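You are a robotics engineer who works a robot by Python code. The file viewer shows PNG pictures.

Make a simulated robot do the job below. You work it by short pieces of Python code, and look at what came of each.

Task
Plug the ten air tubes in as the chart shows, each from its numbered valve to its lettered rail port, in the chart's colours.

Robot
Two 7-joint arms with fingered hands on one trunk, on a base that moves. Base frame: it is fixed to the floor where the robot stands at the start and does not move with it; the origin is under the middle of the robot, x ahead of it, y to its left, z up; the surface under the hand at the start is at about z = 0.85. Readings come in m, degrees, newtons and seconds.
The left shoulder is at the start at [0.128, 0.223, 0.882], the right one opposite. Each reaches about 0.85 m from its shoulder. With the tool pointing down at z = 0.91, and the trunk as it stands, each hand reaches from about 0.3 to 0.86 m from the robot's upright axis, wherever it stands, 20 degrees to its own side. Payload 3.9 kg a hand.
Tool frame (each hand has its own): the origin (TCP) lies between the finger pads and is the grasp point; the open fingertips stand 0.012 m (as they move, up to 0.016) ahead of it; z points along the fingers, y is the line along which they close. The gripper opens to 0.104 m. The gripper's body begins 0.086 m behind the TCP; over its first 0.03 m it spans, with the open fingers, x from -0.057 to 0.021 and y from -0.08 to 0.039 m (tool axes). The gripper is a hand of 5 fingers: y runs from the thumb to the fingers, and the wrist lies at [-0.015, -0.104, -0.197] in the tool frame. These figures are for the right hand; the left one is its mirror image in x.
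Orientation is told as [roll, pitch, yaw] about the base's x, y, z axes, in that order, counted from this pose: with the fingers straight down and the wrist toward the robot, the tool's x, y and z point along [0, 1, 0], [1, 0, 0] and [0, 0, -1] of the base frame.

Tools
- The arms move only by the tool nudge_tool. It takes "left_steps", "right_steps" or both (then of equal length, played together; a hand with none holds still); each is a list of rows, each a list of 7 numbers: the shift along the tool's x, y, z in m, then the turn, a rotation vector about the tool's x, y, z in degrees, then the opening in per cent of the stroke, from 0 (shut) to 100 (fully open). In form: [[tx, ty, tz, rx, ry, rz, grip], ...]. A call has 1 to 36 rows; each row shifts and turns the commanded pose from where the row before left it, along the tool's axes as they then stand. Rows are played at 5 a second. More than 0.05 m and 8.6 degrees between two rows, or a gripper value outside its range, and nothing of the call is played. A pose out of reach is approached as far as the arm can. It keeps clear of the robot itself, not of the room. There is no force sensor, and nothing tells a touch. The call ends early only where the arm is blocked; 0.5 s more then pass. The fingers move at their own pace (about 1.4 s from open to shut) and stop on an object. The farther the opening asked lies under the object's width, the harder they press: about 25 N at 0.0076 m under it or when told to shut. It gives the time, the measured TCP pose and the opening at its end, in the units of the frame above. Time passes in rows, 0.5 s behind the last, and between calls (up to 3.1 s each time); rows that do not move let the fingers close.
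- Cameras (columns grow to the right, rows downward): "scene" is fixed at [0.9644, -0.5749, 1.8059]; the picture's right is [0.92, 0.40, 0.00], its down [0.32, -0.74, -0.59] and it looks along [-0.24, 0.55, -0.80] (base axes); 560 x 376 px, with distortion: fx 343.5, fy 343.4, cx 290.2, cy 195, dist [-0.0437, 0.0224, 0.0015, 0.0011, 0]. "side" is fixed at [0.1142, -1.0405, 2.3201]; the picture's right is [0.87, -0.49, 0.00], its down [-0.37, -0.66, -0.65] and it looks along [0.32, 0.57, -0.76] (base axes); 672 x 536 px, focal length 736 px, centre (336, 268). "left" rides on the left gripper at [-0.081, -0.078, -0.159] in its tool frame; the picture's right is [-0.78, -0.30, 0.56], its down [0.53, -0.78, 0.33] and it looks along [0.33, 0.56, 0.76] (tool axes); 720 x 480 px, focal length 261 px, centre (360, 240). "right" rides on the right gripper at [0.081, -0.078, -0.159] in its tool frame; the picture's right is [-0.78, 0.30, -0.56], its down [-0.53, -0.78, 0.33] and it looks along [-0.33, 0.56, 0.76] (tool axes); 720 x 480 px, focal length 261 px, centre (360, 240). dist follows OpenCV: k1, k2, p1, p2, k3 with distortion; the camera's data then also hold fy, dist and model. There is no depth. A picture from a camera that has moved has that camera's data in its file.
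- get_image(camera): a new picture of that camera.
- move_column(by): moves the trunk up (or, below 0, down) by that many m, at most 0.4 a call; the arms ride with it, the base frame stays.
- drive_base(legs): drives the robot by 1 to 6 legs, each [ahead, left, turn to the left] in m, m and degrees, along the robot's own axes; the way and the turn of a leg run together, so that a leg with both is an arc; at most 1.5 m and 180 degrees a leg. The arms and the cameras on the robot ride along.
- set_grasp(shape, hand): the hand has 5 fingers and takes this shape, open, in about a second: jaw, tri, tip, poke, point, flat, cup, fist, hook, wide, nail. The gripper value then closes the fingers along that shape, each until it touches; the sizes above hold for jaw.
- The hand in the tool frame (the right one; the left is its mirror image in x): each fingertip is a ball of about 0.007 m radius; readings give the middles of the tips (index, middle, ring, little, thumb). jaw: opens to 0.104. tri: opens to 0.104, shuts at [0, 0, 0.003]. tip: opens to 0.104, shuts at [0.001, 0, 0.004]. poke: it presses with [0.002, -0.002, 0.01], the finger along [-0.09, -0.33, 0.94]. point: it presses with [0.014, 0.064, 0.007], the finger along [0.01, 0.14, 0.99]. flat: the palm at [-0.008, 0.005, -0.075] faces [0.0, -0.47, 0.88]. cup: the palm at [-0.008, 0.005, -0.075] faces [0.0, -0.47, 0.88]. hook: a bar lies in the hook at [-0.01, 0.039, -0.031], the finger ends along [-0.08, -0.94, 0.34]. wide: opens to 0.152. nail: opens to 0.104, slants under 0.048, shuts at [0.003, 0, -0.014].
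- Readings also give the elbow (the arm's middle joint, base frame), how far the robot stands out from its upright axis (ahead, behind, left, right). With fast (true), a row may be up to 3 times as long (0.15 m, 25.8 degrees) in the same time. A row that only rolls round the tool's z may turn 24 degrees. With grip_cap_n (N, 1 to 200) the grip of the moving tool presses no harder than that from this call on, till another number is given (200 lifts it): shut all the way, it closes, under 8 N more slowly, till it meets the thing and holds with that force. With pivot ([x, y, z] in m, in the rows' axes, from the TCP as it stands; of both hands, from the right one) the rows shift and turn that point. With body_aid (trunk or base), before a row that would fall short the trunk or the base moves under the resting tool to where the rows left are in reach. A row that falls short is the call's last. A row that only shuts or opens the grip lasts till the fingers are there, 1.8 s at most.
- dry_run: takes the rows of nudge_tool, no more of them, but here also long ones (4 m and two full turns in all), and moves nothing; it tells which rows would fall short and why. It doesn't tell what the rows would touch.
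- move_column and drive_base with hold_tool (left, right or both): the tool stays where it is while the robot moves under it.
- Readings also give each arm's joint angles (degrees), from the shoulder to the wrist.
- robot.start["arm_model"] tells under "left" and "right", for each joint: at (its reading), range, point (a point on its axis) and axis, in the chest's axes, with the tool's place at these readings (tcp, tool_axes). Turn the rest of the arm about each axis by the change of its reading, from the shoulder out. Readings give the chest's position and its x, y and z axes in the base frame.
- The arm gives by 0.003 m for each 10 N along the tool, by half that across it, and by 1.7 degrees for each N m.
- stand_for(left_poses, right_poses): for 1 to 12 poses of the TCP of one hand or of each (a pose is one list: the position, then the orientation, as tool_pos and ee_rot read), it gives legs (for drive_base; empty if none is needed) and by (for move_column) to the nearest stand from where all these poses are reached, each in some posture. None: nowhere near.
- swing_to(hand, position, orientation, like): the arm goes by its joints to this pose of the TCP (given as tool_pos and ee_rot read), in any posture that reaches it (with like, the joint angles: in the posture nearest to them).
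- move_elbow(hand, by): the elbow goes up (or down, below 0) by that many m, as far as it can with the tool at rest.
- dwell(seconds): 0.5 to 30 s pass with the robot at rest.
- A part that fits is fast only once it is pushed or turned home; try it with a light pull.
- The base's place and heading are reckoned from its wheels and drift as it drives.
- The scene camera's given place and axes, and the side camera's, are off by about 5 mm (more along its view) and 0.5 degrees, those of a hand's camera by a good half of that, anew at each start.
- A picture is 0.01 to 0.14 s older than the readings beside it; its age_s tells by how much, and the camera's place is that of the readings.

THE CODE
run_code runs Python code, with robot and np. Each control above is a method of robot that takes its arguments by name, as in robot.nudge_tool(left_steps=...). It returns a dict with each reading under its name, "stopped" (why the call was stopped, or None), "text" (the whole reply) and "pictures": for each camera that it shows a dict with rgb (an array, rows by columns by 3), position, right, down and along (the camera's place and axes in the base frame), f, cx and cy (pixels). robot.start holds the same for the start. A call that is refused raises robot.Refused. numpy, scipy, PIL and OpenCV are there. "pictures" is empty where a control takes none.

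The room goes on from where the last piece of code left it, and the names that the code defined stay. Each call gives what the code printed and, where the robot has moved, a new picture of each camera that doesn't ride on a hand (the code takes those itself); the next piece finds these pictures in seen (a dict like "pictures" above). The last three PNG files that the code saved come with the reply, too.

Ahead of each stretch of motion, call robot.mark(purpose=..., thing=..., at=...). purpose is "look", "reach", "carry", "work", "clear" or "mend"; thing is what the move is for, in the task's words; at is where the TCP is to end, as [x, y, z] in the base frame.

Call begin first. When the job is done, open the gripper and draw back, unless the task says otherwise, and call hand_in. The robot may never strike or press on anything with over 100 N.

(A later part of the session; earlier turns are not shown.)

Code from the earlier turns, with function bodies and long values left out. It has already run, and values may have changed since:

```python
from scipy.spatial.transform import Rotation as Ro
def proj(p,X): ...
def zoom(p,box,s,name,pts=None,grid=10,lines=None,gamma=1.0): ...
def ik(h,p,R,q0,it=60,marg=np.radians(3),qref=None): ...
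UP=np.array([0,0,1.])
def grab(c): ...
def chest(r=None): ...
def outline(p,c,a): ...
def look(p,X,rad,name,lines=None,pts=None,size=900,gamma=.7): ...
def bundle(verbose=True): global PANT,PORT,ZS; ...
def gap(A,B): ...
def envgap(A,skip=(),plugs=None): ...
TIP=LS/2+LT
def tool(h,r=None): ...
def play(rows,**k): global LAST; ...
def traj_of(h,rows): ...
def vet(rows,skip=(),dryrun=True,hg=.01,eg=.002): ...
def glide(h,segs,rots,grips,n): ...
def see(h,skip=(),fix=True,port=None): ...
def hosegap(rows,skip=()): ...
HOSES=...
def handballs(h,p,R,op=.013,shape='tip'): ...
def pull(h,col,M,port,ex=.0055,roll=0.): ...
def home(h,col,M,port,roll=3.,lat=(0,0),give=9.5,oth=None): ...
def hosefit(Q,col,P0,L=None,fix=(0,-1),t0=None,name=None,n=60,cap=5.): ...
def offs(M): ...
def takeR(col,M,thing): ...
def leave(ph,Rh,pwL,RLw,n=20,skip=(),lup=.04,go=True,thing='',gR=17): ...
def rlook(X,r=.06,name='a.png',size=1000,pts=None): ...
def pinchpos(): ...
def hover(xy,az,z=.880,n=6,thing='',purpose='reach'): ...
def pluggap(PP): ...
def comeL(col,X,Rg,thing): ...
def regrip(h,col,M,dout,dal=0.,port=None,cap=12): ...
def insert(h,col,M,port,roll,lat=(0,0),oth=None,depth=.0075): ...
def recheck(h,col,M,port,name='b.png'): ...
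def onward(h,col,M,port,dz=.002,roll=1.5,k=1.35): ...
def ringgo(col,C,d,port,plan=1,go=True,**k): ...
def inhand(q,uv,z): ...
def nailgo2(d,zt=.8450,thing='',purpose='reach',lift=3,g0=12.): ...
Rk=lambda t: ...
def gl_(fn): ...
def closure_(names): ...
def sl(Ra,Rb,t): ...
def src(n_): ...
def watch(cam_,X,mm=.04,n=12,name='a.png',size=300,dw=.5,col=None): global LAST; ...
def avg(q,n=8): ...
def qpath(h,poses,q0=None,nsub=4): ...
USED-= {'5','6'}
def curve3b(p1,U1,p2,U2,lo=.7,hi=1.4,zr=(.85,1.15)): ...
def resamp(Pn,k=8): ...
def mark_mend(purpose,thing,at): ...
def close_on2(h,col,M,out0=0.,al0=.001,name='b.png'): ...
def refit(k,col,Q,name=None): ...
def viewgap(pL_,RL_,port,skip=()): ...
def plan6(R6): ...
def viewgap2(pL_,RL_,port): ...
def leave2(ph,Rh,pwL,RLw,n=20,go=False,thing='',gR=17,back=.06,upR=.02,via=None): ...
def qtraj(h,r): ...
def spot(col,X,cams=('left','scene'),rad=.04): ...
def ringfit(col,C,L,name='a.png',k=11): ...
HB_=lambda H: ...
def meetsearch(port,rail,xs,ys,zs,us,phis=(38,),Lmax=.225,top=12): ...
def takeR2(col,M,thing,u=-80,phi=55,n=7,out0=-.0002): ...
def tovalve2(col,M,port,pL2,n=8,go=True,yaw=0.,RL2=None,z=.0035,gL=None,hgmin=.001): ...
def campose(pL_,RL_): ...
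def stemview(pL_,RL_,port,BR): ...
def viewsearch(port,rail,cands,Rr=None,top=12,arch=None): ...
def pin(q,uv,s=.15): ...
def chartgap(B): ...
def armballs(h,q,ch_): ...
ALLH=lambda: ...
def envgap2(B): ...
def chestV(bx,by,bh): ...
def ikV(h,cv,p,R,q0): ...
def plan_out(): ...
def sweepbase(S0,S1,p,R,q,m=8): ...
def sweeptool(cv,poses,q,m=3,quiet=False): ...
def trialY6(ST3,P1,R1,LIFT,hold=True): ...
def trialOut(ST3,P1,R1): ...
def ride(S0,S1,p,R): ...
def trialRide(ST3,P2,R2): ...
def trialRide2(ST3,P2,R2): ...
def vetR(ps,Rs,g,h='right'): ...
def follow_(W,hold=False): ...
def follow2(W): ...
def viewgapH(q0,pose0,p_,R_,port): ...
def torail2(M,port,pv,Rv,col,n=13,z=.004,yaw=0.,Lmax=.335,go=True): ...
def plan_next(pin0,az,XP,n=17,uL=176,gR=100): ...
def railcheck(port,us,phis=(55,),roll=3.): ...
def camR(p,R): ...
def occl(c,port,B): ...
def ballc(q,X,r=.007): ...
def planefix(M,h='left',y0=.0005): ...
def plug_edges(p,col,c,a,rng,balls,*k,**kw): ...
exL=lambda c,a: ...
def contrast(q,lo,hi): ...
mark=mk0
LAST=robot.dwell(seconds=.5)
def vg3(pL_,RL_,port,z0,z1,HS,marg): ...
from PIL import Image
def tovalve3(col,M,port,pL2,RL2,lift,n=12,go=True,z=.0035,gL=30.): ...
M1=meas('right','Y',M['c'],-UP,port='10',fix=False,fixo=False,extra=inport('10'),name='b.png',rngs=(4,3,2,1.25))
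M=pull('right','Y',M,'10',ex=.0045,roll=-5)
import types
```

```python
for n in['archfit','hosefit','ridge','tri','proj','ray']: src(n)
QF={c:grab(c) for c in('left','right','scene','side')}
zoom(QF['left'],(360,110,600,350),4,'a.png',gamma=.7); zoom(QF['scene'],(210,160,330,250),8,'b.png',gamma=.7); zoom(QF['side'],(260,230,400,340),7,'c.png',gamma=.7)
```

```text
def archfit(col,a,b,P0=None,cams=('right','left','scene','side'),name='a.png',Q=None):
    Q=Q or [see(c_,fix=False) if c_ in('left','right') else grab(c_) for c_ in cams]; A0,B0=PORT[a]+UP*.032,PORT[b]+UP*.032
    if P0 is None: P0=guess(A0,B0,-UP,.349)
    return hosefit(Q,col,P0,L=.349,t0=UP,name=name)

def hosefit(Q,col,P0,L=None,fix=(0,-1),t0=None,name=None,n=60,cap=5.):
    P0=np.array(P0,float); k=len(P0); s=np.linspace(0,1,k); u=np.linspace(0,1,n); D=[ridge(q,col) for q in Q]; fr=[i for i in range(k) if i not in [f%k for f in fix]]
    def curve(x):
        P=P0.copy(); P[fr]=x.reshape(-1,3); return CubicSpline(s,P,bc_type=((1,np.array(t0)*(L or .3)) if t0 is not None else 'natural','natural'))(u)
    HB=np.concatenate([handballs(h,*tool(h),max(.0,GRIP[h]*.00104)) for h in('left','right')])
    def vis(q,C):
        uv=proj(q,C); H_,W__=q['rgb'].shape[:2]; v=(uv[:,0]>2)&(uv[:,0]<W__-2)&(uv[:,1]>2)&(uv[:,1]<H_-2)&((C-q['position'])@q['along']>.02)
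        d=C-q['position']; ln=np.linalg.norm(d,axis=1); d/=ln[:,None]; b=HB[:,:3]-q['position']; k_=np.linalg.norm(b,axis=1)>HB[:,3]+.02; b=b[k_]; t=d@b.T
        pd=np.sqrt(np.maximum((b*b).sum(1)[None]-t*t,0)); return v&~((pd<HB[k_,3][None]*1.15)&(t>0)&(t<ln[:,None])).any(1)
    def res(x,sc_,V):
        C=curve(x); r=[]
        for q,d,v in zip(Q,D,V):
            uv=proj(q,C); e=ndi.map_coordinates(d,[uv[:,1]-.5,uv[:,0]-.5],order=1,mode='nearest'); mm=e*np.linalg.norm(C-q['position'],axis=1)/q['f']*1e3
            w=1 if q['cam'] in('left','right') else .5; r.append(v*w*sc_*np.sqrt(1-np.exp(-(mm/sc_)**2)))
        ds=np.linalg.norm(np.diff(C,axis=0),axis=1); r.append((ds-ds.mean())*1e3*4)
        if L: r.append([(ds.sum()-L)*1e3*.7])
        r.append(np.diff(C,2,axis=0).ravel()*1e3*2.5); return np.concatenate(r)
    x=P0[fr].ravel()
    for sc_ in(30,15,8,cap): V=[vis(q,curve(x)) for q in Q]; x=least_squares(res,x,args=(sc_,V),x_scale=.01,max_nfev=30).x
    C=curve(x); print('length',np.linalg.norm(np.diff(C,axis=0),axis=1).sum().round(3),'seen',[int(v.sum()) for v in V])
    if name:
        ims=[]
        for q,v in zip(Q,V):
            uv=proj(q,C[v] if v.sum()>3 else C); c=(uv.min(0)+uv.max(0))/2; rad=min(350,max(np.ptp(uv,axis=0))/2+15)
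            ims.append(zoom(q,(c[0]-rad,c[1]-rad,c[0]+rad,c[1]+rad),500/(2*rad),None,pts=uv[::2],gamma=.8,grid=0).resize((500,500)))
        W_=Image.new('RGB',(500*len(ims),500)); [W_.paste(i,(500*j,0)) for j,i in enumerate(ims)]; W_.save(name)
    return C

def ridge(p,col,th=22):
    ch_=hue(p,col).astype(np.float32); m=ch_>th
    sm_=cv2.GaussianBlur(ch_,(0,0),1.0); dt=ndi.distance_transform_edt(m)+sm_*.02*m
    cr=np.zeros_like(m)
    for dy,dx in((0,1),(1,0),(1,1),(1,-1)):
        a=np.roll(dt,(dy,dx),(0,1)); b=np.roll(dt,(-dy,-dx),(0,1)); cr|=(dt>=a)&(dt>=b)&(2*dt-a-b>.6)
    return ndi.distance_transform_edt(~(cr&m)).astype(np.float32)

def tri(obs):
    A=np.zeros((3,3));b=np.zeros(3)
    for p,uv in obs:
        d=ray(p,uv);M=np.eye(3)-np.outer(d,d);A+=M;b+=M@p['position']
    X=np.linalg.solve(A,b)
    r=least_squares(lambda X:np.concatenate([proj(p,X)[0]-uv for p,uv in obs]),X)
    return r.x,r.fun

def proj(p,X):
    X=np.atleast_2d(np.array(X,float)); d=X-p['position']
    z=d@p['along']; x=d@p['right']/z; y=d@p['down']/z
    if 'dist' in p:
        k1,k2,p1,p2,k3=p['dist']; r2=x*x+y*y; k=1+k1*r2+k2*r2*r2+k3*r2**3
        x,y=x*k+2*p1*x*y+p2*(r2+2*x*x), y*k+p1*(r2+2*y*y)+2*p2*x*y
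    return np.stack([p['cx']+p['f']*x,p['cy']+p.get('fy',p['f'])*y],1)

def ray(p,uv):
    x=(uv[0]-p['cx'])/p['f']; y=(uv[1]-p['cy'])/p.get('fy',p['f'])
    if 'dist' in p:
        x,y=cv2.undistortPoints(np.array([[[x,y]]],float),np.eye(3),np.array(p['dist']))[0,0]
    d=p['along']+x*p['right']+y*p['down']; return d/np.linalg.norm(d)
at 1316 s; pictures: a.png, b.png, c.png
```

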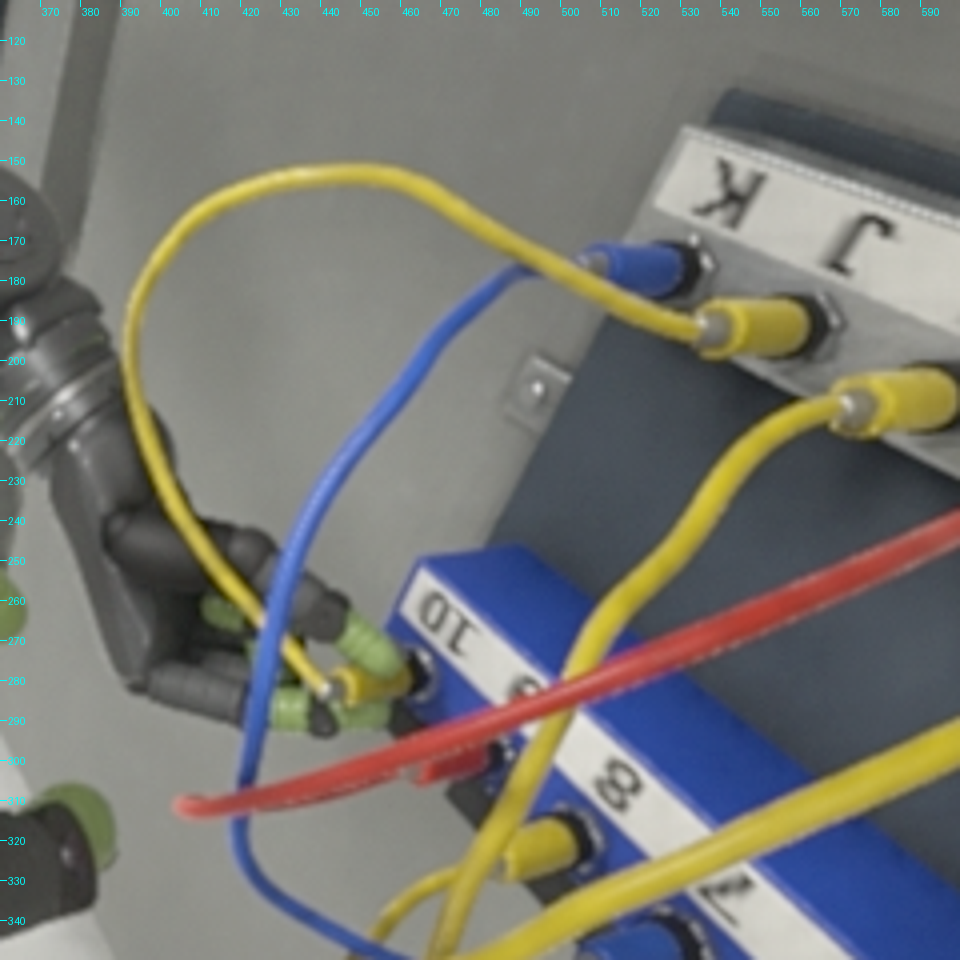

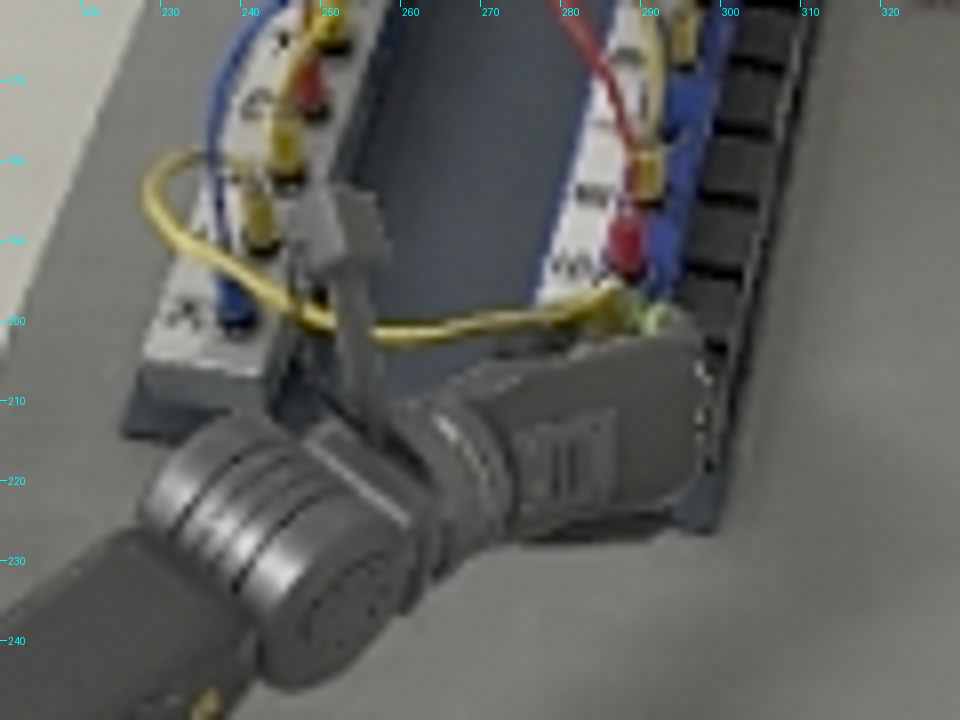

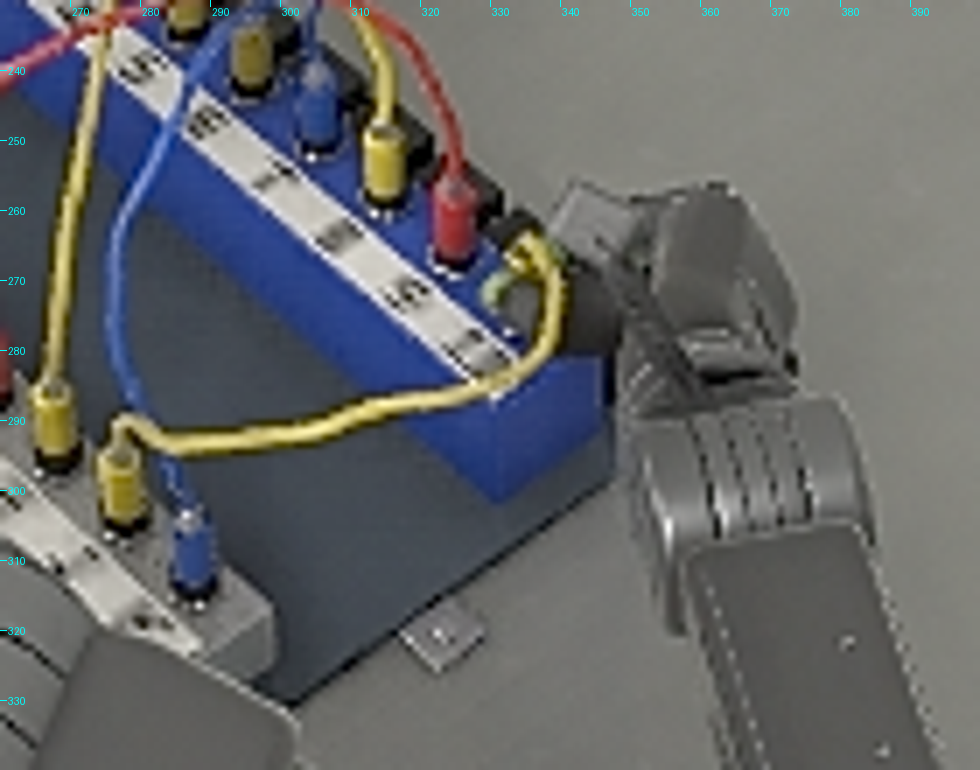

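```python
PL={'left':[(538,192),(520,188),(500,178),(480,167),(460,156),(440,153),(420,157),(405,168),(395,183),(392,200),(396,220),(404,238),(415,254),(428,268),(442,282)],
'scene':[(242,185),(240,181),(235,180),(230,182),(229,186),(233,190),(240,195),(248,199),(258,202),(268,201),(278,200),(286,197)],
'side':[(277,293),(277.5,290),(280,291),(284,293),(292,293),(305,291),(315,288),(328,285),(336,280),(339,274),(338,268),(336,264)]}
from scipy.interpolate import CubicSpline
from scipy.optimize import least_squares as LS_
def dpoly(uv,P):
    P=np.array(P,float); a,b=P[:-1],P[1:]; d=b-a; t=np.clip(((uv[:,None]-a)*d).sum(2)/(d*d).sum(1),0,1); return np.linalg.norm(uv[:,None]-(a+t[...,None]*d),axis=2).min(1)
A0,B0=PORT['J']+UP*.03,PORT['10']+UP*.03
s=np.linspace(0,1,9); lean=np.array([0,-.7,.7]); P0=np.array([A0+(B0-A0)*(1-np.cos(np.pi*t))/2+lean*.125*np.sin(np.pi*t) for t in s]); u=np.linspace(0,1,60)
def cv_(x):
    P=P0.copy(); P[1:-1]=x.reshape(-1,3); return CubicSpline(s,P,bc_type='natural')(u)
def rs_(x):
    C=cv_(x); r=[]
    for c,P in PL.items():
        q=QF[c]; uv=proj(q,C); k=np.linalg.norm(C-q['position'],axis=1).mean()/q['f']*1e3*(1 if c=='left' else .5); r+= [dpoly(uv,P)*k, dpoly(np.array(P,float),uv)*k]
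    ds=np.linalg.norm(np.diff(C,axis=0),axis=1); r+=[(ds-ds.mean())*4e3,np.diff(C,2,axis=0).ravel()*2e3]; return np.concatenate(r)
C10=cv_(LS_(rs_,P0[1:-1].ravel(),x_scale=.01).x)
C10=hosefit([QF[c] for c in('left','right','scene','side')],'Y',C10[np.linspace(0,59,10).round().astype(int)],name='a.png')
print(np.round(C10[::4],3))
pa,Ra=tool('right'); B=handballs('right',pa,Ra)
d=np.linalg.norm(B[:,None,:3]-C10[None],axis=2)-B[:,3:4]-.0025
for j in range(0,60,4): i=d[:,j].argmin(); print(j,d[i,j].round(3),((B[i,:3]-pa)@Ra).round(3),B[i,:3].round(3))
```

```text
length 0.348 seen [60, 22, 52, 49]
[[ 0.537 -0.108  0.932]
 [ 0.534 -0.115  0.954]
 [ 0.528 -0.126  0.974]
 [ 0.522 -0.143  0.99 ]
 [ 0.521 -0.162  1.002]
 [ 0.529 -0.182  1.012]
 [ 0.544 -0.198  1.021]
 [ 0.563 -0.211  1.025]
 [ 0.584 -0.22   1.023]
 [ 0.607 -0.223  1.017]
 [ 0.628 -0.22   1.008]
 [ 0.646 -0.208  0.999]
 [ 0.661 -0.192  0.989]
 [ 0.674 -0.177  0.977]
 [ 0.685 -0.16   0.964]]
0 0.134 [-0.    -0.013  0.003] [ 0.676 -0.146  0.937]
4 0.136 [-0.    -0.013  0.003] [ 0.676 -0.146  0.937]
8 0.14 [ 0.001 -0.023 -0.033] [ 0.672 -0.176  0.958]
12 0.14 [-0.    -0.035 -0.075] [ 0.667 -0.213  0.982]
16 0.134 [-0.    -0.035 -0.075] [ 0.667 -0.213  0.982]
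20 0.123 [ 0.083 -0.081 -0.166] [ 0.628 -0.248  1.102]
24 0.101 [ 0.083 -0.081 -0.166] [ 0.628 -0.248  1.102]
28 0.08 [-0.015 -0.072 -0.164] [ 0.646 -0.299  1.02 ]
32 0.059 [-0.015 -0.066 -0.157] [ 0.651 -0.293  1.016]
36 0.041 [-0.015 -0.059 -0.15 ] [ 0.656 -0.286  1.013]
40 0.021 [-0.003 -0.038 -0.095] [ 0.667 -0.231  0.991]
44 0.006 [-0.002 -0.037 -0.085] [ 0.667 -0.222  0.986]
48 -0.001 [ 0.001 -0.032 -0.065] [ 0.668 -0.204  0.977]
52 0.001 [ 0.002 -0.027 -0.045] [ 0.67  -0.186  0.966]
56 0.005 [ 0.    -0.019 -0.02 ] [ 0.675 -0.165  0.951]
at 1316 s; pictures: a.png
```

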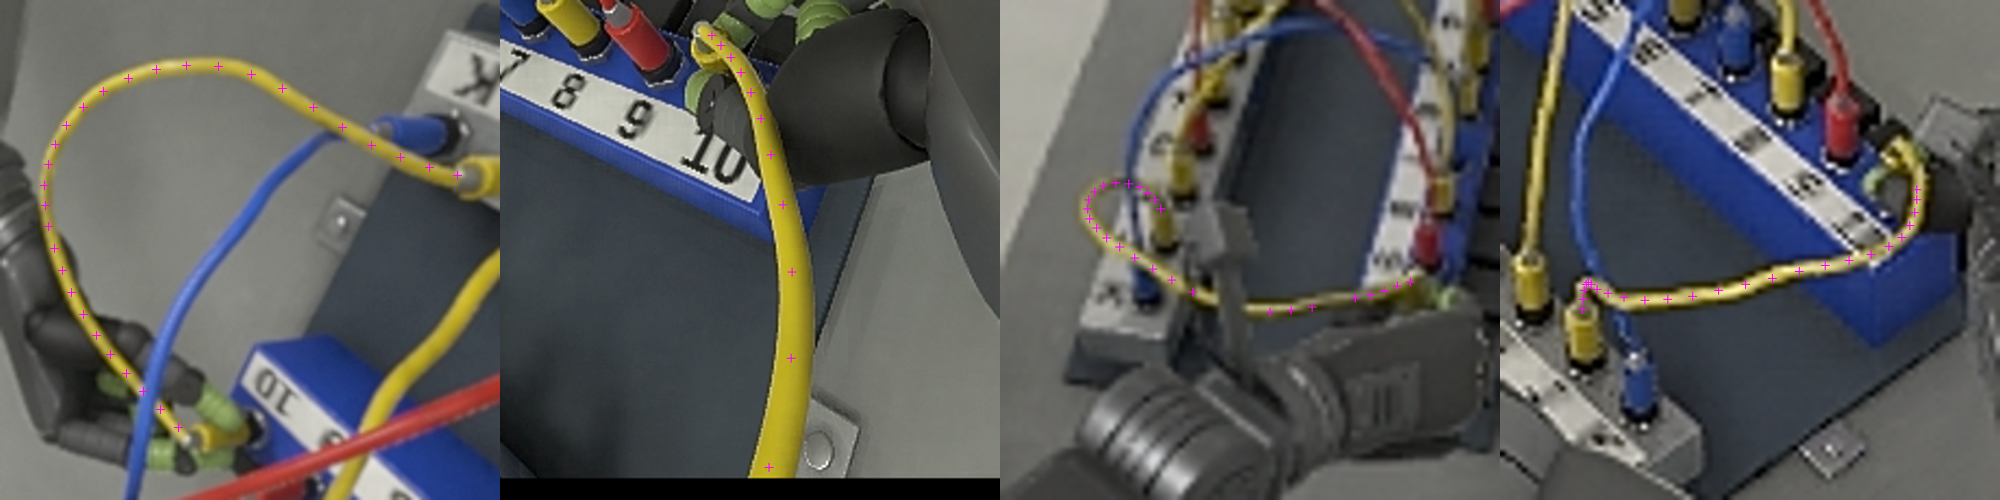

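```python
src('glide'); src('envgap'); src('campose'); src('play')
USED.add('10') if isinstance(USED,set) else USED.append('10')
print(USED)
```

```text
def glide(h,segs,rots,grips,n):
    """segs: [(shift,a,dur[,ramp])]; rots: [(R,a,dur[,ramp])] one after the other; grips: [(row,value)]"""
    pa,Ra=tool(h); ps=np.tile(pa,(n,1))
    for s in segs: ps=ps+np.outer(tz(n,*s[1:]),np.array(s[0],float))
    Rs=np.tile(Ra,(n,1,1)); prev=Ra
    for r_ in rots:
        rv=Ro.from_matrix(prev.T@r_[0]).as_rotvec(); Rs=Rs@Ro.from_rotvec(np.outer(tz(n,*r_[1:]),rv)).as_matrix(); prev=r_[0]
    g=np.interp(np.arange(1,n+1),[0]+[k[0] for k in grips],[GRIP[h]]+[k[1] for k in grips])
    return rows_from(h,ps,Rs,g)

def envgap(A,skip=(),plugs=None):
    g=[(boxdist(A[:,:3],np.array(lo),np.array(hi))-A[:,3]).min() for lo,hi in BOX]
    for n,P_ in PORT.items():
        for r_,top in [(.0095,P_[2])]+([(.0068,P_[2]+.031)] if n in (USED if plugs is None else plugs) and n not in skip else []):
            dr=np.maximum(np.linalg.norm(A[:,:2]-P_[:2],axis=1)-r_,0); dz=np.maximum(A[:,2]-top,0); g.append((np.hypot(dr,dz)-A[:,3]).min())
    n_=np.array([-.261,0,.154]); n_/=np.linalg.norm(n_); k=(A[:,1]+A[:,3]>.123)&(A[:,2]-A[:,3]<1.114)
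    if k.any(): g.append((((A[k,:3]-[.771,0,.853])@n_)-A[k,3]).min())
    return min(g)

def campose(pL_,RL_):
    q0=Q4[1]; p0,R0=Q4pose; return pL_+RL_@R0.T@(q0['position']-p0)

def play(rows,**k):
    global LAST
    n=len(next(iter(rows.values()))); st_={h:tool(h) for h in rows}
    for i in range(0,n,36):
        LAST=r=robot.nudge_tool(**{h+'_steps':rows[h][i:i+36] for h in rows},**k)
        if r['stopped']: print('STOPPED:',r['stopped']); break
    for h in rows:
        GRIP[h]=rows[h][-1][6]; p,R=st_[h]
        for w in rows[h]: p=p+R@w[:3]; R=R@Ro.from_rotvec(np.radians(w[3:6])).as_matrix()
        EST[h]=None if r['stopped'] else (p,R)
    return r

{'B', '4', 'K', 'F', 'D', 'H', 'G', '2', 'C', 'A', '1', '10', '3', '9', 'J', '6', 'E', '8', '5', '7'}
at 1316 s; pictures: none, as the robot has not moved
```

```python
HOSES['10']=C10
pa,Ra=tool('right'); pL,RL=tool('left'); n=16
def outrows(dR3,dL,RLe=None,RRe=None):
    return {'right':glide('right',[(np.array([0,0,-.0015]),0,1,.5),(np.array([.003,-.036,.001]),2,4,2),(np.array([.045,-.06,.008]),4,6,3),(np.array(dR3),7,9,4)],[] if RRe is None else [(RRe,8,8,4)],[(1,20),(9,20),(n,100)],n),
            'left':glide('left',[(np.array(dL),0,n-2,5)],[] if RLe is None else [(RLe,1,n-3,5)],[(3,30),(n-3,100),(n,100)],n)}
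rows=outrows([-.03,-.10,.14],[-.075,.10,.075])
vet(rows,skip=('10',)); hosegap(rows,skip=('10',))
Tj=traj_of('right',rows['right'])
for i,(p,R) in enumerate(zip(*Tj)):
    B=handballs('right',p,R,max(.008,rows['right'][i][6]*.00104)); print(i,p.round(3),round(gap(B,np.c_[C10,np.full(60,.0025)]),3),round(envgap(B),4))
def viewat(h,p,R):
    q=dict(QF[h]); p0,R0=tool(h); D=R@R0.T; q['position']=p+D@(q['position']-p0)
    for k in('right','down','along'): q[k]=D@q[k]
    return q
for h in rows:
    Tj=traj_of(h,rows[h]); q=viewat(h,Tj[0][-1],Tj[1][-1]); print(h,q['position'].round(3),{k:proj(q,P)[0].round().astype(int).tolist() for k,P in PORT.items()})
```

```text
16 rows; hands gap 0.128 at 0 env {'right': (0.005, 2), 'left': (0.181, 0)}
  right margin 7.0 joint 1 jump 35.0 min|q6| 6.0 err 0.0001 end [-59, 73, 53, 107, 123, -33, 17] row max 0.035 0.0
  left margin 40.0 joint 4 jump 2.0 min|q6| 47.0 err 0.0002 end [95, 39, -78, 104, 124, -59, -87] row max 0.016 0.0
  NOT OK
  hoses {'right': (0.031, 0, '9'), 'left': (0.051, 0, '9')}
0 [ 0.69  -0.146  0.937] 0.0 0.0018
1 [ 0.69  -0.146  0.937] 0.0 0.0018
2 [ 0.691 -0.15   0.938] 0.003 0.0009
3 [ 0.692 -0.164  0.938] 0.013 0.0056
4 [ 0.695 -0.181  0.939] 0.024 0.0176
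5 [ 0.703 -0.195  0.94 ] 0.032 0.0267
6 [ 0.716 -0.212  0.942] 0.045 0.0435
7 [ 0.727 -0.231  0.948] 0.062 0.0629
8 [ 0.733 -0.249  0.96 ] 0.073 0.0842
9 [ 0.731 -0.264  0.978] 0.077 0.1061
10 [ 0.726 -0.282  1.002] 0.082 0.1306
11 [ 0.72  -0.302  1.03 ] 0.095 0.1586
12 [ 0.715 -0.319  1.055] 0.113 0.1831
13 [ 0.711 -0.332  1.072] 0.127 0.2006
14 [ 0.709 -0.339  1.083] 0.137 0.2111
15 [ 0.708 -0.342  1.086] 0.14 0.2146
right [ 0.648 -0.439  1.243] {'1': [174, 267], 'A': [124, 336], '2': [183, 270], 'B': [131, 343], '3': [192, 275], 'C': [139, 350], '4': [201, 279], 'D': [147, 359], '5': [212, 284], 'E': [157, 368], '6': [223, 289], 'F': [167, 378], '7': [235, 295], 'G': [178, 388], '8': [248, 301], 'H': [190, 400], '9': [263, 308], 'J': [204, 414], '10': [279, 315], 'K': [219, 428]}
left [0.388 0.15  1.275] {'1': [635, 480], 'A': [805, 401], '2': [597, 438], 'B': [733, 356], '3': [566, 404], 'C': [677, 320], '4': [539, 375], 'D': [632, 292], '5': [517, 351], 'E': [596, 269], '6': [497, 329], 'F': [565, 250], '7': [480, 311], 'G': [539, 233], '8': [466, 294], 'H': [517, 219], '9': [452, 280], 'J': [498, 207], '10': [440, 267], 'K': [482, 197]}
at 1316 s; pictures: none, as the robot has not moved
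```

```python
def outrows(dR3,dL,RLe=None,RRe=None,d2=(.05,-.045,.008)):
    return {'right':glide('right',[(np.array([0,0,-.001]),0,1,.5),(np.array([.003,-.036,.001]),2,4,2),(np.array(d2),4,6,3),(np.array(dR3),7,9,4)],[] if RRe is None else [(RRe,7,9,4)],[(1,20),(9,20),(n,100)],n),
            'left':glide('left',[(np.array(dL),0,n-2,5)],[] if RLe is None else [(RLe,1,n-3,5)],[(3,30),(n-3,100),(n,100)],n)}
for d3 in[(.02,-.05,.14),(.03,-.08,.12),(0,-.04,.16),(.03,-.03,.15)]:
  for yaw in(0,-20):
    print(d3,yaw); RRe=Ro.from_rotvec(UP*np.radians(yaw)).as_matrix()@Ra
    r=outrows(d3,[-.075,.10,.075],RRe=RRe); r.pop('left'); vet(r,skip=('10',),dryrun=False)
```

```text
(0.02, -0.05, 0.14) 0
16 rows; hands gap 0.126 at 0 env {'right': (0.005, 2)}
  right margin 35.0 joint 5 jump 26.0 min|q6| 6.0 err 0.0002 end [15, 88, -27, 100, 129, -23, 18] row max 0.03 0.0
(0.02, -0.05, 0.14) -20
16 rows; hands gap 0.126 at 0 env {'right': (0.005, 2)}
  right margin 29.0 joint 4 jump 41.0 min|q6| 6.0 err 0.0002 end [13, 94, -32, 115, 31, -17, 129] row max 0.03 4.0
  NOT OK
(0.03, -0.08, 0.12) 0
16 rows; hands gap 0.126 at 0 env {'right': (0.005, 2)}
  right margin 21.0 joint 5 jump 26.0 min|q6| 6.0 err 0.0002 end [0, 88, -15, 94, 143, -25, 2] row max 0.029 0.0
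(0.03, -0.08, 0.12) -20
16 rows; hands gap 0.126 at 0 env {'right': (0.005, 2)}
  right margin 33.0 joint 4 jump 41.0 min|q6| 4.0 err 0.0002 end [21, 96, -44, 111, 25, -9, 134] row max 0.029 4.0
  NOT OK
(0, -0.04, 0.16) 0
16 rows; hands gap 0.126 at 0 env {'right': (0.005, 2)}
  right margin 35.0 joint 5 jump 26.0 min|q6| 6.0 err 0.0001 end [18, 93, -31, 106, 129, -19, 23] row max 0.033 0.0
(0, -0.04, 0.16) -20
16 rows; hands gap 0.126 at 0 env {'right': (0.005, 2)}
  right margin 23.0 joint 4 jump 43.0 min|q6| 5.0 err 0.0002 end [14, 98, -31, 121, 27, -19, 136] row max 0.033 4.0
  NOT OK
(0.03, -0.03, 0.15) 0
16 rows; hands gap 0.126 at 0 env {'right': (0.005, 2)}
  right margin 38.0 joint 4 jump 26.0 min|q6| 6.0 err 0.0002 end [27, 83, -34, 99, 116, -27, 30] row max 0.031 0.0
(0.03, -0.03, 0.15) -20
16 rows; hands gap 0.126 at 0 env {'right': (0.005, 2)}
  right margin 30.0 joint 4 jump 38.0 min|q6| 6.0 err 0.0002 end [23, 88, -35, 114, 43, -24, 113] row max 0.031 4.0
  NOT OK
at 1316 s; pictures: none, as the robot has not moved
```

```python
def qs_of(h,r):
    ch_=chest(); q=np.radians(LAST[h+'_joint angles']); qs=[q]
    for p,R in zip(*traj_of(h,r)): q,e=ik(h,ch_[1].T@(p-ch_[0]),ch_[1].T@R,q,marg=np.radians(1)); qs.append(q)
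    return np.degrees(qs)
def rrows(d2,d3,rv):
    RRe=Ro.from_rotvec(np.radians(rv)).as_matrix()@Ra
    return glide('right',[(np.array([0,0,-.001]),0,1,.5),(np.array([.003,-.036,.001]),2,4,2),(np.array(d2),4,6,3),(np.array(d3),7,9,4)],[(RRe,4,12,4)],[(1,20),(9,20),(n,100)],n)
print(qs_of('right',rrows((.05,-.045,.008),(.02,-.05,.14),(0,0,0))).round())
res=[]; H10=np.c_[C10,np.full(60,.0025)]
for d2 in[(.04,-.04,.008),(.03,-.05,.01)]:
 for d3 in[(.01,-.05,.13),(-.02,-.06,.13)]:
  for rv in[(0,0,20),(-20,0,0),(20,0,0),(0,20,0),(0,-20,0),(-20,0,20),(-25,0,-20),(20,0,20),(20,0,-20),(-20,20,0),(-20,-20,0)]:
    r=rrows(d2,d3,rv); qs=qs_of('right',r); Tj=traj_of('right',r)
    g=[gap(handballs('right',p,R,max(.008,r[i][6]*.00104)),H10) for i,(p,R) in enumerate(zip(*Tj))]
    res.append((np.abs(np.diff(qs,axis=0)).max().round(),np.abs(qs[:,5]).min().round(),np.abs(np.diff(qs,axis=0)).sum().round(),round(min(g[5:]),3),d2,d3,rv,qs[-1].round().tolist()))
for x in sorted(res)[:10]: print(x)
```

```text
[[  9.  58. -30. 106.  51. -20.  71.]
 [ 11.  58. -32. 105.  52. -20.  70.]
 [ 11.  58. -32. 105.  52. -20.  70.]
 [ 10.  59. -32. 105.  53. -19.  70.]
 [ 10.  62. -33. 105.  56. -16.  69.]
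 [ 10.  66. -36. 105.  62. -12.  66.]
 [ 15.  69. -42. 103.  71.  -9.  60.]
 [ 23.  72. -51. 100.  96.  -6.  38.]
 [ 17.  71. -42.  98. 110. -10.  22.]
 [ 15.  72. -37.  96. 115. -14.  18.]
 [ 15.  74. -35.  97. 117. -15.  18.]
 [ 15.  77. -34.  98. 119. -17.  19.]
 [ 15.  81. -31.  99. 122. -19.  19.]
 [ 15.  84. -29. 100. 125. -20.  19.]
 [ 15.  86. -28. 100. 127. -22.  18.]
 [ 15.  87. -27. 100. 129. -23.  18.]
 [ 15.  88. -27. 100. 129. -23.  18.]]
(np.float64(5.0), np.float64(10.0), np.float64(171.0), np.float64(0.029), (0.04, -0.04, 0.008), (0.01, -0.05, 0.13), (-20, -20, 0), [10.0, 94.0, -25.0, 116.0, 51.0, -19.0, 77.0])
(np.float64(6.0), np.float64(14.0), np.float64(199.0), np.float64(0.029), (0.03, -0.05, 0.01), (0.01, -0.05, 0.13), (-25, 0, -20), [12.0, 83.0, -12.0, 123.0, 52.0, -59.0, 92.0])
(np.float64(6.0), np.float64(14.0), np.float64(207.0), np.float64(0.029), (0.04, -0.04, 0.008), (-0.02, -0.06, 0.13), (-25, 0, -20), [5.0, 90.0, -10.0, 127.0, 50.0, -54.0, 100.0])
(np.float64(7.0), np.float64(11.0), np.float64(186.0), np.float64(0.03), (0.03, -0.05, 0.01), (0.01, -0.05, 0.13), (-20, 0, 0), [30.0, 89.0, -35.0, 110.0, 87.0, -39.0, 54.0])
(np.float64(7.0), np.float64(11.0), np.float64(191.0), np.float64(0.03), (0.03, -0.05, 0.01), (-0.02, -0.06, 0.13), (-20, 0, 0), [25.0, 98.0, -37.0, 117.0, 89.0, -31.0, 57.0])
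(np.float64(7.0), np.float64(12.0), np.float64(186.0), np.float64(0.029), (0.04, -0.04, 0.008), (0.01, -0.05, 0.13), (-20, 0, 0), [34.0, 85.0, -37.0, 108.0, 84.0, -42.0, 55.0])
(np.float64(7.0), np.float64(12.0), np.float64(192.0), np.float64(0.029), (0.04, -0.04, 0.008), (-0.02, -0.06, 0.13), (-20, 0, 0), [28.0, 93.0, -37.0, 115.0, 86.0, -35.0, 58.0])
(np.float64(7.0), np.float64(14.0), np.float64(183.0), np.float64(0.029), (0.04, -0.04, 0.008), (0.01, -0.05, 0.13), (-25, 0, -20), [20.0, 78.0, -18.0, 120.0, 50.0, -63.0, 89.0])
(np.float64(11.0), np.float64(9.0), np.float64(222.0), np.float64(0.03), (0.03, -0.05, 0.01), (0.01, -0.05, 0.13), (-20, -20, 0), [5.0, 102.0, -26.0, 118.0, 35.0, -13.0, 97.0])
(np.float64(11.0), np.float64(12.0), np.float64(224.0), np.float64(0.029), (0.04, -0.04, 0.008), (-0.02, -0.06, 0.13), (-20, 20, 0), [40.0, 83.0, -39.0, 104.0, 97.0, -59.0, 57.0])
at 1316 s; pictures: none, as the robot has not moved
```

```python
dL=np.array([-.07,.17,.065]); RLe=Ro.from_rotvec(np.radians([-10,0,0])).as_matrix()@RL
rows={'right':rrows((.04,-.04,.008),(.01,-.05,.13),(-20,0,-15)),'left':glide('left',[(UP*.03,0,6,3),(dL-UP*.03,0,n-1,5)],[(RLe,2,n-3,5)],[(3,30),(n-3,100),(n,100)],n)}
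ok=vet(rows,skip=('10',)); hosegap(rows,skip=('10',)); print(ok)
for h in rows:
    Tj=traj_of(h,rows[h]); q=viewat(h,Tj[0][-1],Tj[1][-1]); print(h,Tj[0][-1].round(3),q['position'].round(3),{k:proj(q,P)[0].round().astype(int).tolist() for k,P in PORT.items()})
Tj=traj_of('right',rows['right']); print([round(gap(handballs('right',p,R,max(.008,rows['right'][i][6]*.00104)),H10),3) for i,(p,R) in enumerate(zip(*Tj))])
print(qs_of('left',rows['left'])[[0,5,10,-1]].round())
```

```text
16 rows; hands gap 0.128 at 0 env {'right': (0.005, 2), 'left': (0.182, 0)}
  right margin 26.0 joint 4 jump 5.0 min|q6| 13.0 err 0.0001 end [15, 85, -19, 118, 58, -47, 87] row max 0.028 3.1
  left margin 29.0 joint 5 jump 3.0 min|q6| 47.0 err 0.0001 end [85, 45, -72, 94, 135, -66, -103] row max 0.019 1.3
  hoses {'right': (0.031, 0, '9'), 'left': (0.052, 0, '9')}
True
right [ 0.743 -0.272  1.077] [ 0.667 -0.292  1.254] {'1': [-4, 305], 'A': [-123, 453], '2': [20, 311], 'B': [-95, 462], '3': [45, 316], 'C': [-65, 472], '4': [71, 322], 'D': [-34, 482], '5': [98, 329], 'E': [-3, 493], '6': [125, 335], 'F': [30, 503], '7': [152, 341], 'G': [63, 515], '8': [181, 348], 'H': [98, 526], '9': [210, 355], 'J': [134, 538], '10': [240, 362], 'K': [172, 550]}
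left [0.524 0.1   1.19 ] [0.393 0.231 1.243] {'1': [597, 461], 'A': [756, 382], '2': [567, 420], 'B': [695, 338], '3': [542, 387], 'C': [647, 304], '4': [522, 360], 'D': [610, 278], '5': [504, 336], 'E': [580, 256], '6': [490, 316], 'F': [555, 238], '7': [477, 298], 'G': [534, 223], '8': [465, 283], 'H': [517, 211], '9': [455, 270], 'J': [501, 200], '10': [446, 257], 'K': [488, 190]}
[np.float64(-0.0), np.float64(-0.0), np.float64(0.003), np.float64(0.012), np.float64(0.022), np.float64(0.029), np.float64(0.037), np.float64(0.047), np.float64(0.054), np.float64(0.055), np.float64(0.056), np.float64(0.065), np.float64(0.076), np.float64(0.085), np.float64(0.09), np.float64(0.089)]
[[  90.   20.  -86.   94.  114.  -47.  -83.]
 [  91.   27.  -82.   96.  119.  -53.  -87.]
 [  87.   40.  -75.   96.  129.  -61.  -98.]
 [  85.   45.  -72.   94.  135.  -66. -103.]]
at 1316 s; pictures: scene, side
```

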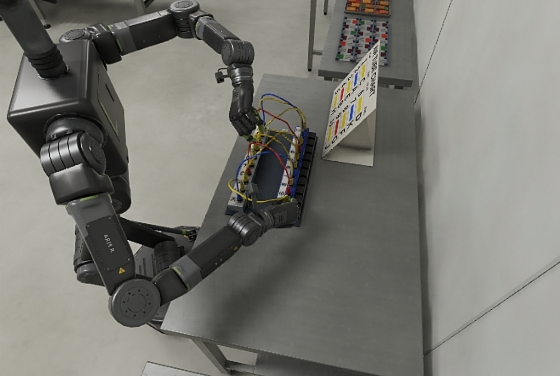

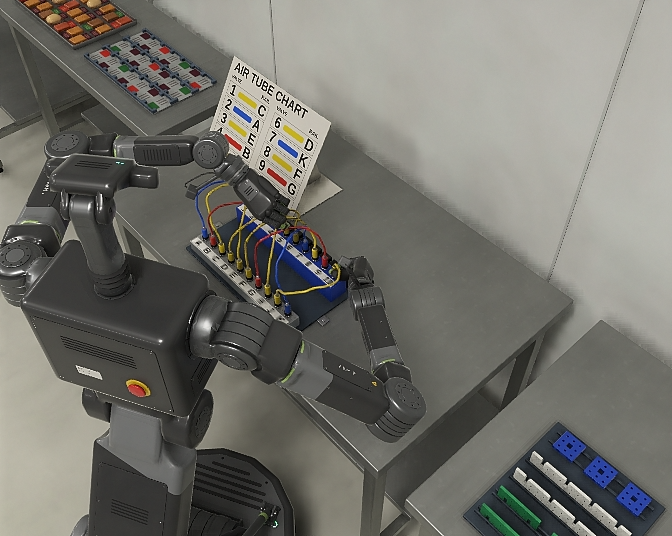

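```python
RLe=Ro.from_rotvec(np.radians([7,0,0])).as_matrix()@RL
rows['left']=glide('left',[(UP*.03,0,6,3),(dL-UP*.03,0,n-1,5)],[(RLe,2,n-3,5)],[(3,30),(n-3,100),(n,100)],n)
ok=vet(rows,skip=('10',)); hg=hosegap(rows,skip=('10',))
if ok and hg>.02:
    mark('clear','yellow tube in valve 10',traj_of('right',rows['right'])[0][-1]); r=play(rows); print(r['stopped'],r['left_opening'],r['right_opening'])
    QE={c:grab(c) for c in('left','right','scene','side')}
    Image.fromarray(QE['left']['rgb']).resize((1440,960),Image.LANCZOS).save('a.png'); Image.fromarray(QE['right']['rgb']).resize((1440,960),Image.LANCZOS).save('b.png'); zoom(QE['side'],(175,160,385,340),6,'c.png',gamma=.8)
```

```text
16 rows; hands gap 0.128 at 0 env {'right': (0.005, 2), 'left': (0.182, 0)}
  right margin 26.0 joint 4 jump 5.0 min|q6| 13.0 err 0.0001 end [15, 85, -19, 118, 58, -47, 87] row max 0.028 3.1
  left margin 41.0 joint 5 jump 2.0 min|q6| 47.0 err 0.0001 end [96, 43, -80, 98, 123, -67, -96] row max 0.019 0.9
  hoses {'right': (0.031, 0, '9'), 'left': (0.052, 0, '9')}
None 0.0985 0.0911
at 1321 s; pictures: scene, side, a.png, b.png, c.png
```

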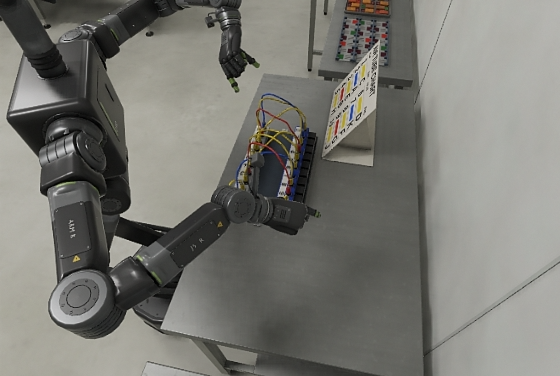

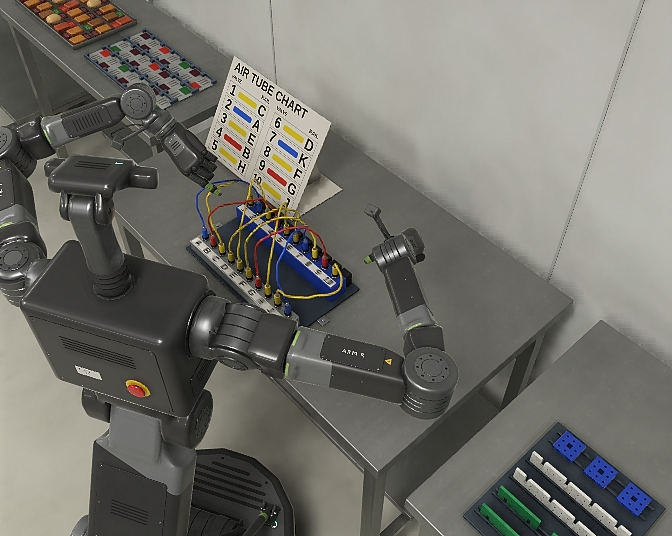

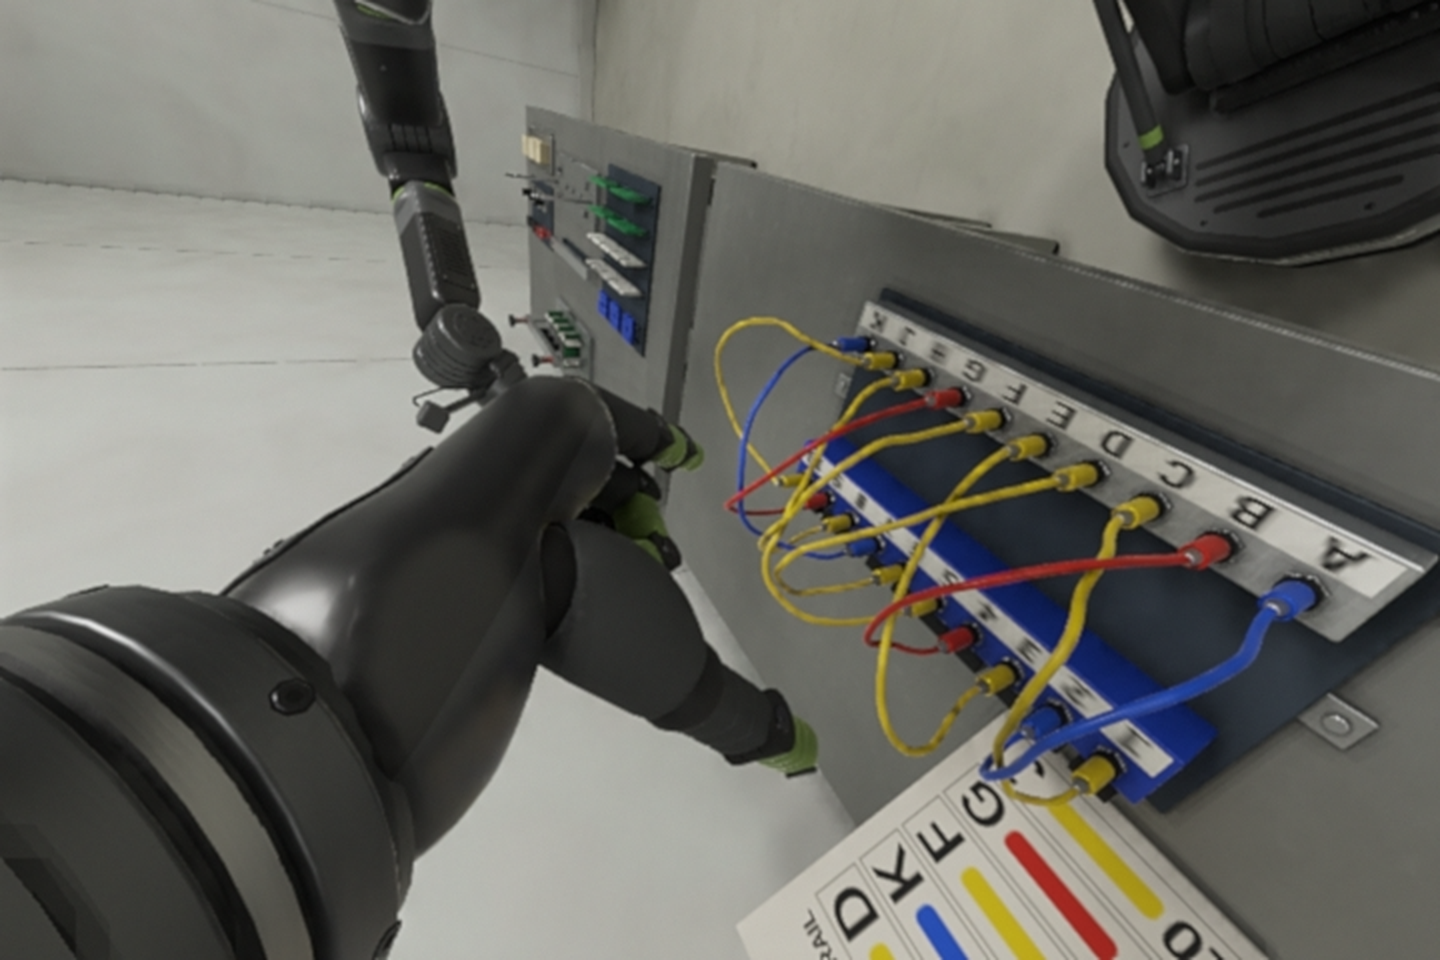

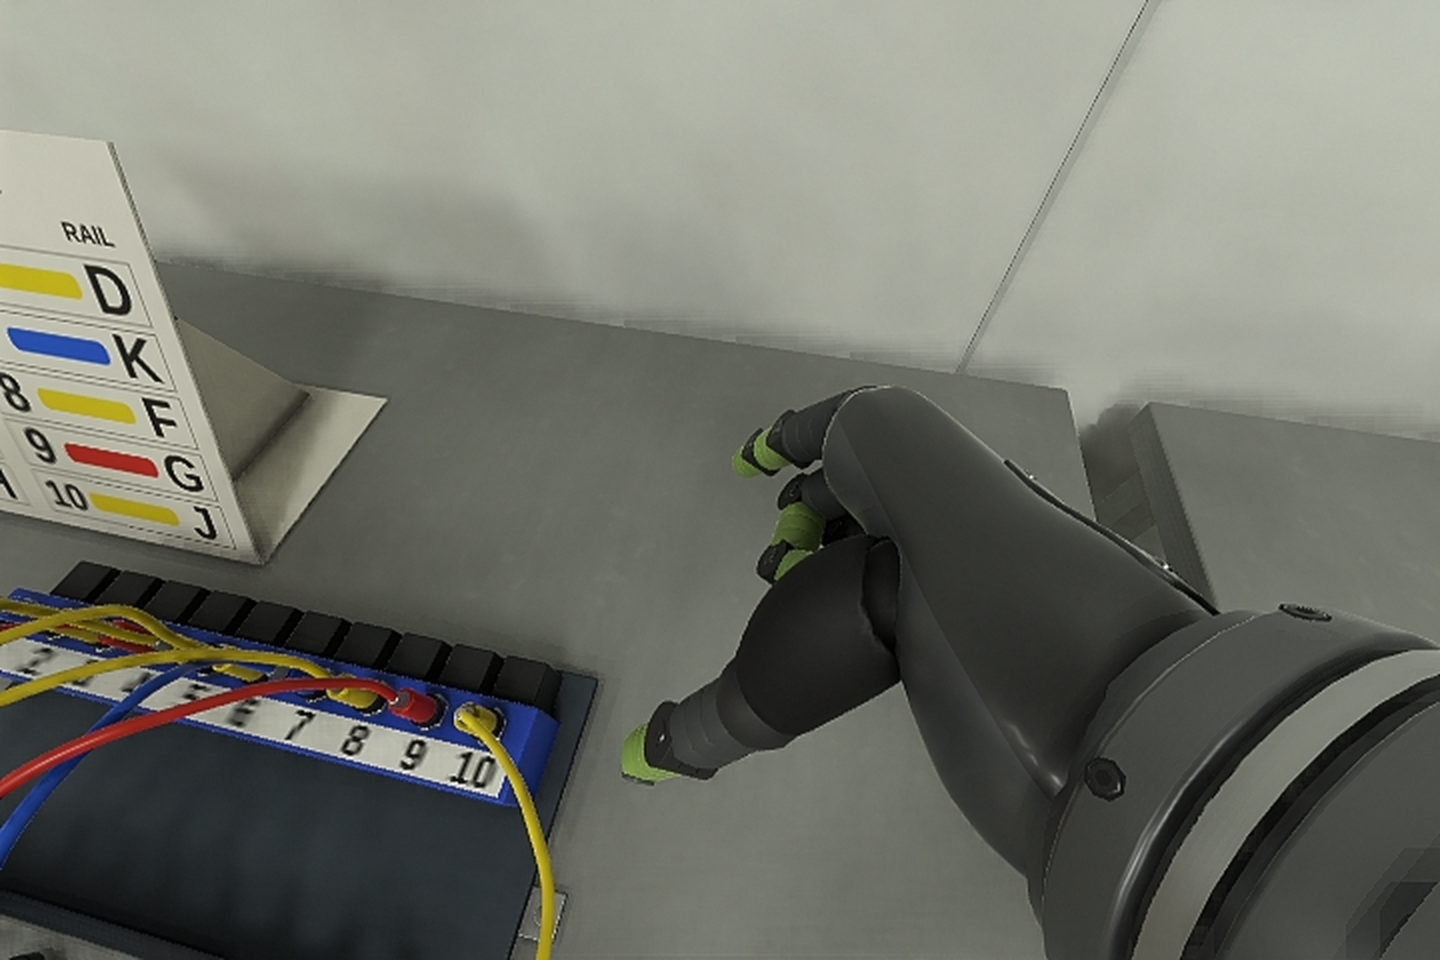

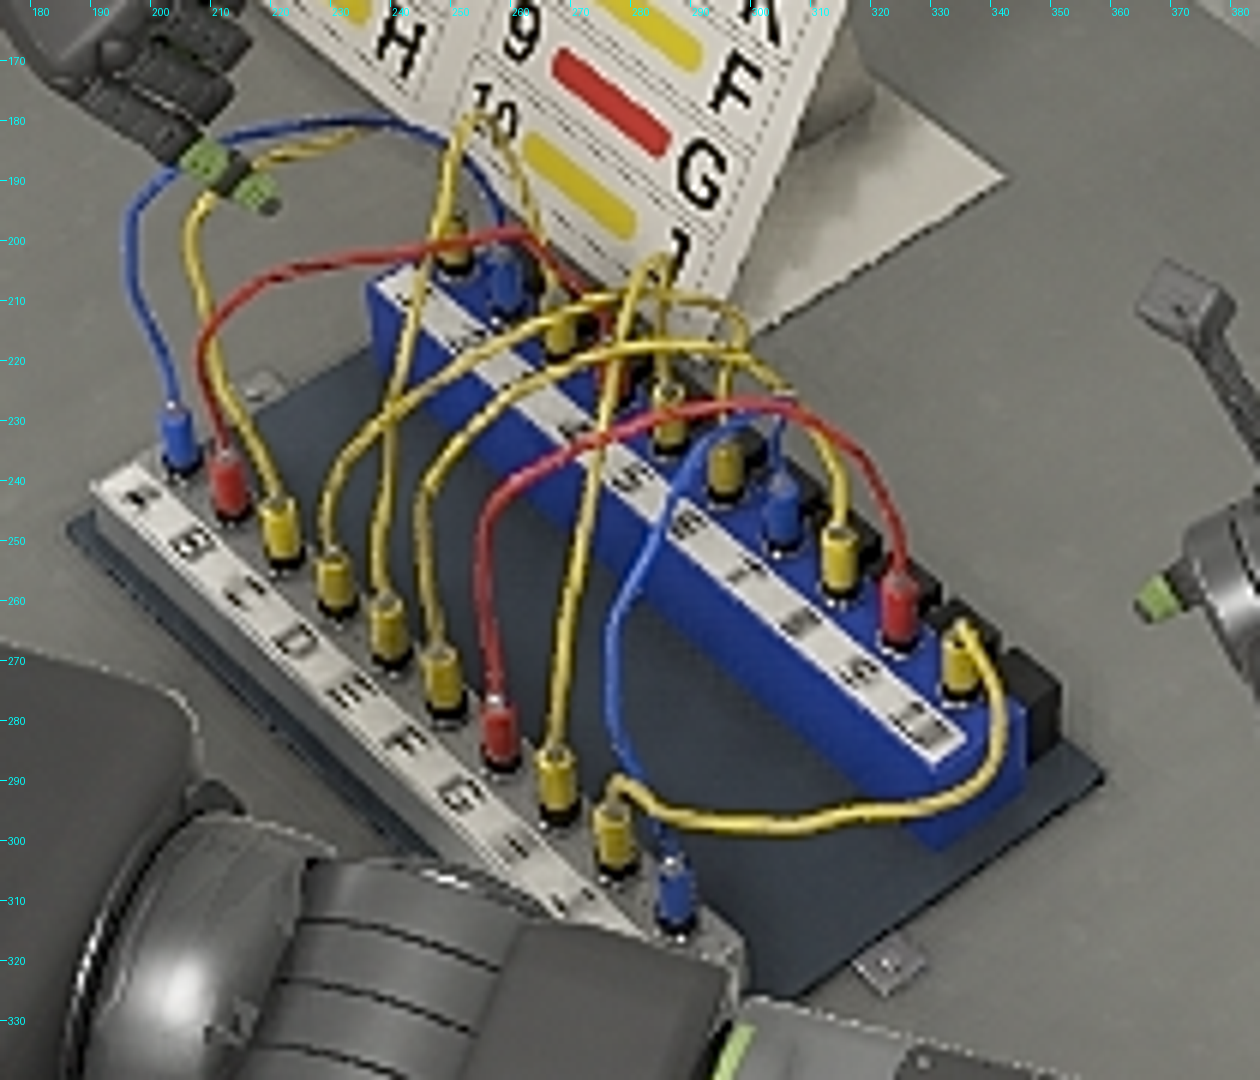

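```python
src('see'); src('avg')
qL=see('left'); 
names=['1','2','3','4','5','6','7','8','9','10']+list('ABCDEFGHJK')
W_=Image.new('RGB',(5*300,4*300))
for k,nm in enumerate(names):
    P=PORT[nm]; rad=.03*qL['f']/((P-qL['position'])@qL['along'])
    im=look(qL,P+UP*.01,rad,None,size=300,gamma=.65,lines=outline(qL,P+UP*(TIP-.013),-UP)[:1]).resize((300,300)); W_.paste(im,(k%5*300,k//5*300))
W_.save('a.png')
S=robot.start['pictures']
W_=Image.new('RGB',(1344,536+452)); W_.paste(Image.fromarray(S['side']['rgb']),(0,0)); W_.paste(Image.fromarray(QE['side']['rgb']),(672,0)); W_.paste(Image.fromarray(S['scene']['rgb']).resize((672,452)),(0,536)); W_.paste(Image.fromarray(QE['scene']['rgb']).resize((672,452)),(672,536)); W_.save('b.png')
```

```text
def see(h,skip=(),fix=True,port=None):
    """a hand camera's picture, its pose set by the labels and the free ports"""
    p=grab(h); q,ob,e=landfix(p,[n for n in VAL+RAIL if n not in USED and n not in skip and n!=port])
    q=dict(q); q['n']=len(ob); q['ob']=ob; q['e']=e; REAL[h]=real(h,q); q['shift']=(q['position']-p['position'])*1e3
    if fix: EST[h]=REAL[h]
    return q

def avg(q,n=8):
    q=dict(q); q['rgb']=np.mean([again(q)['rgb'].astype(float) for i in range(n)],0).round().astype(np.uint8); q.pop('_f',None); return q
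at 1323 s; pictures: a.png, b.png
```

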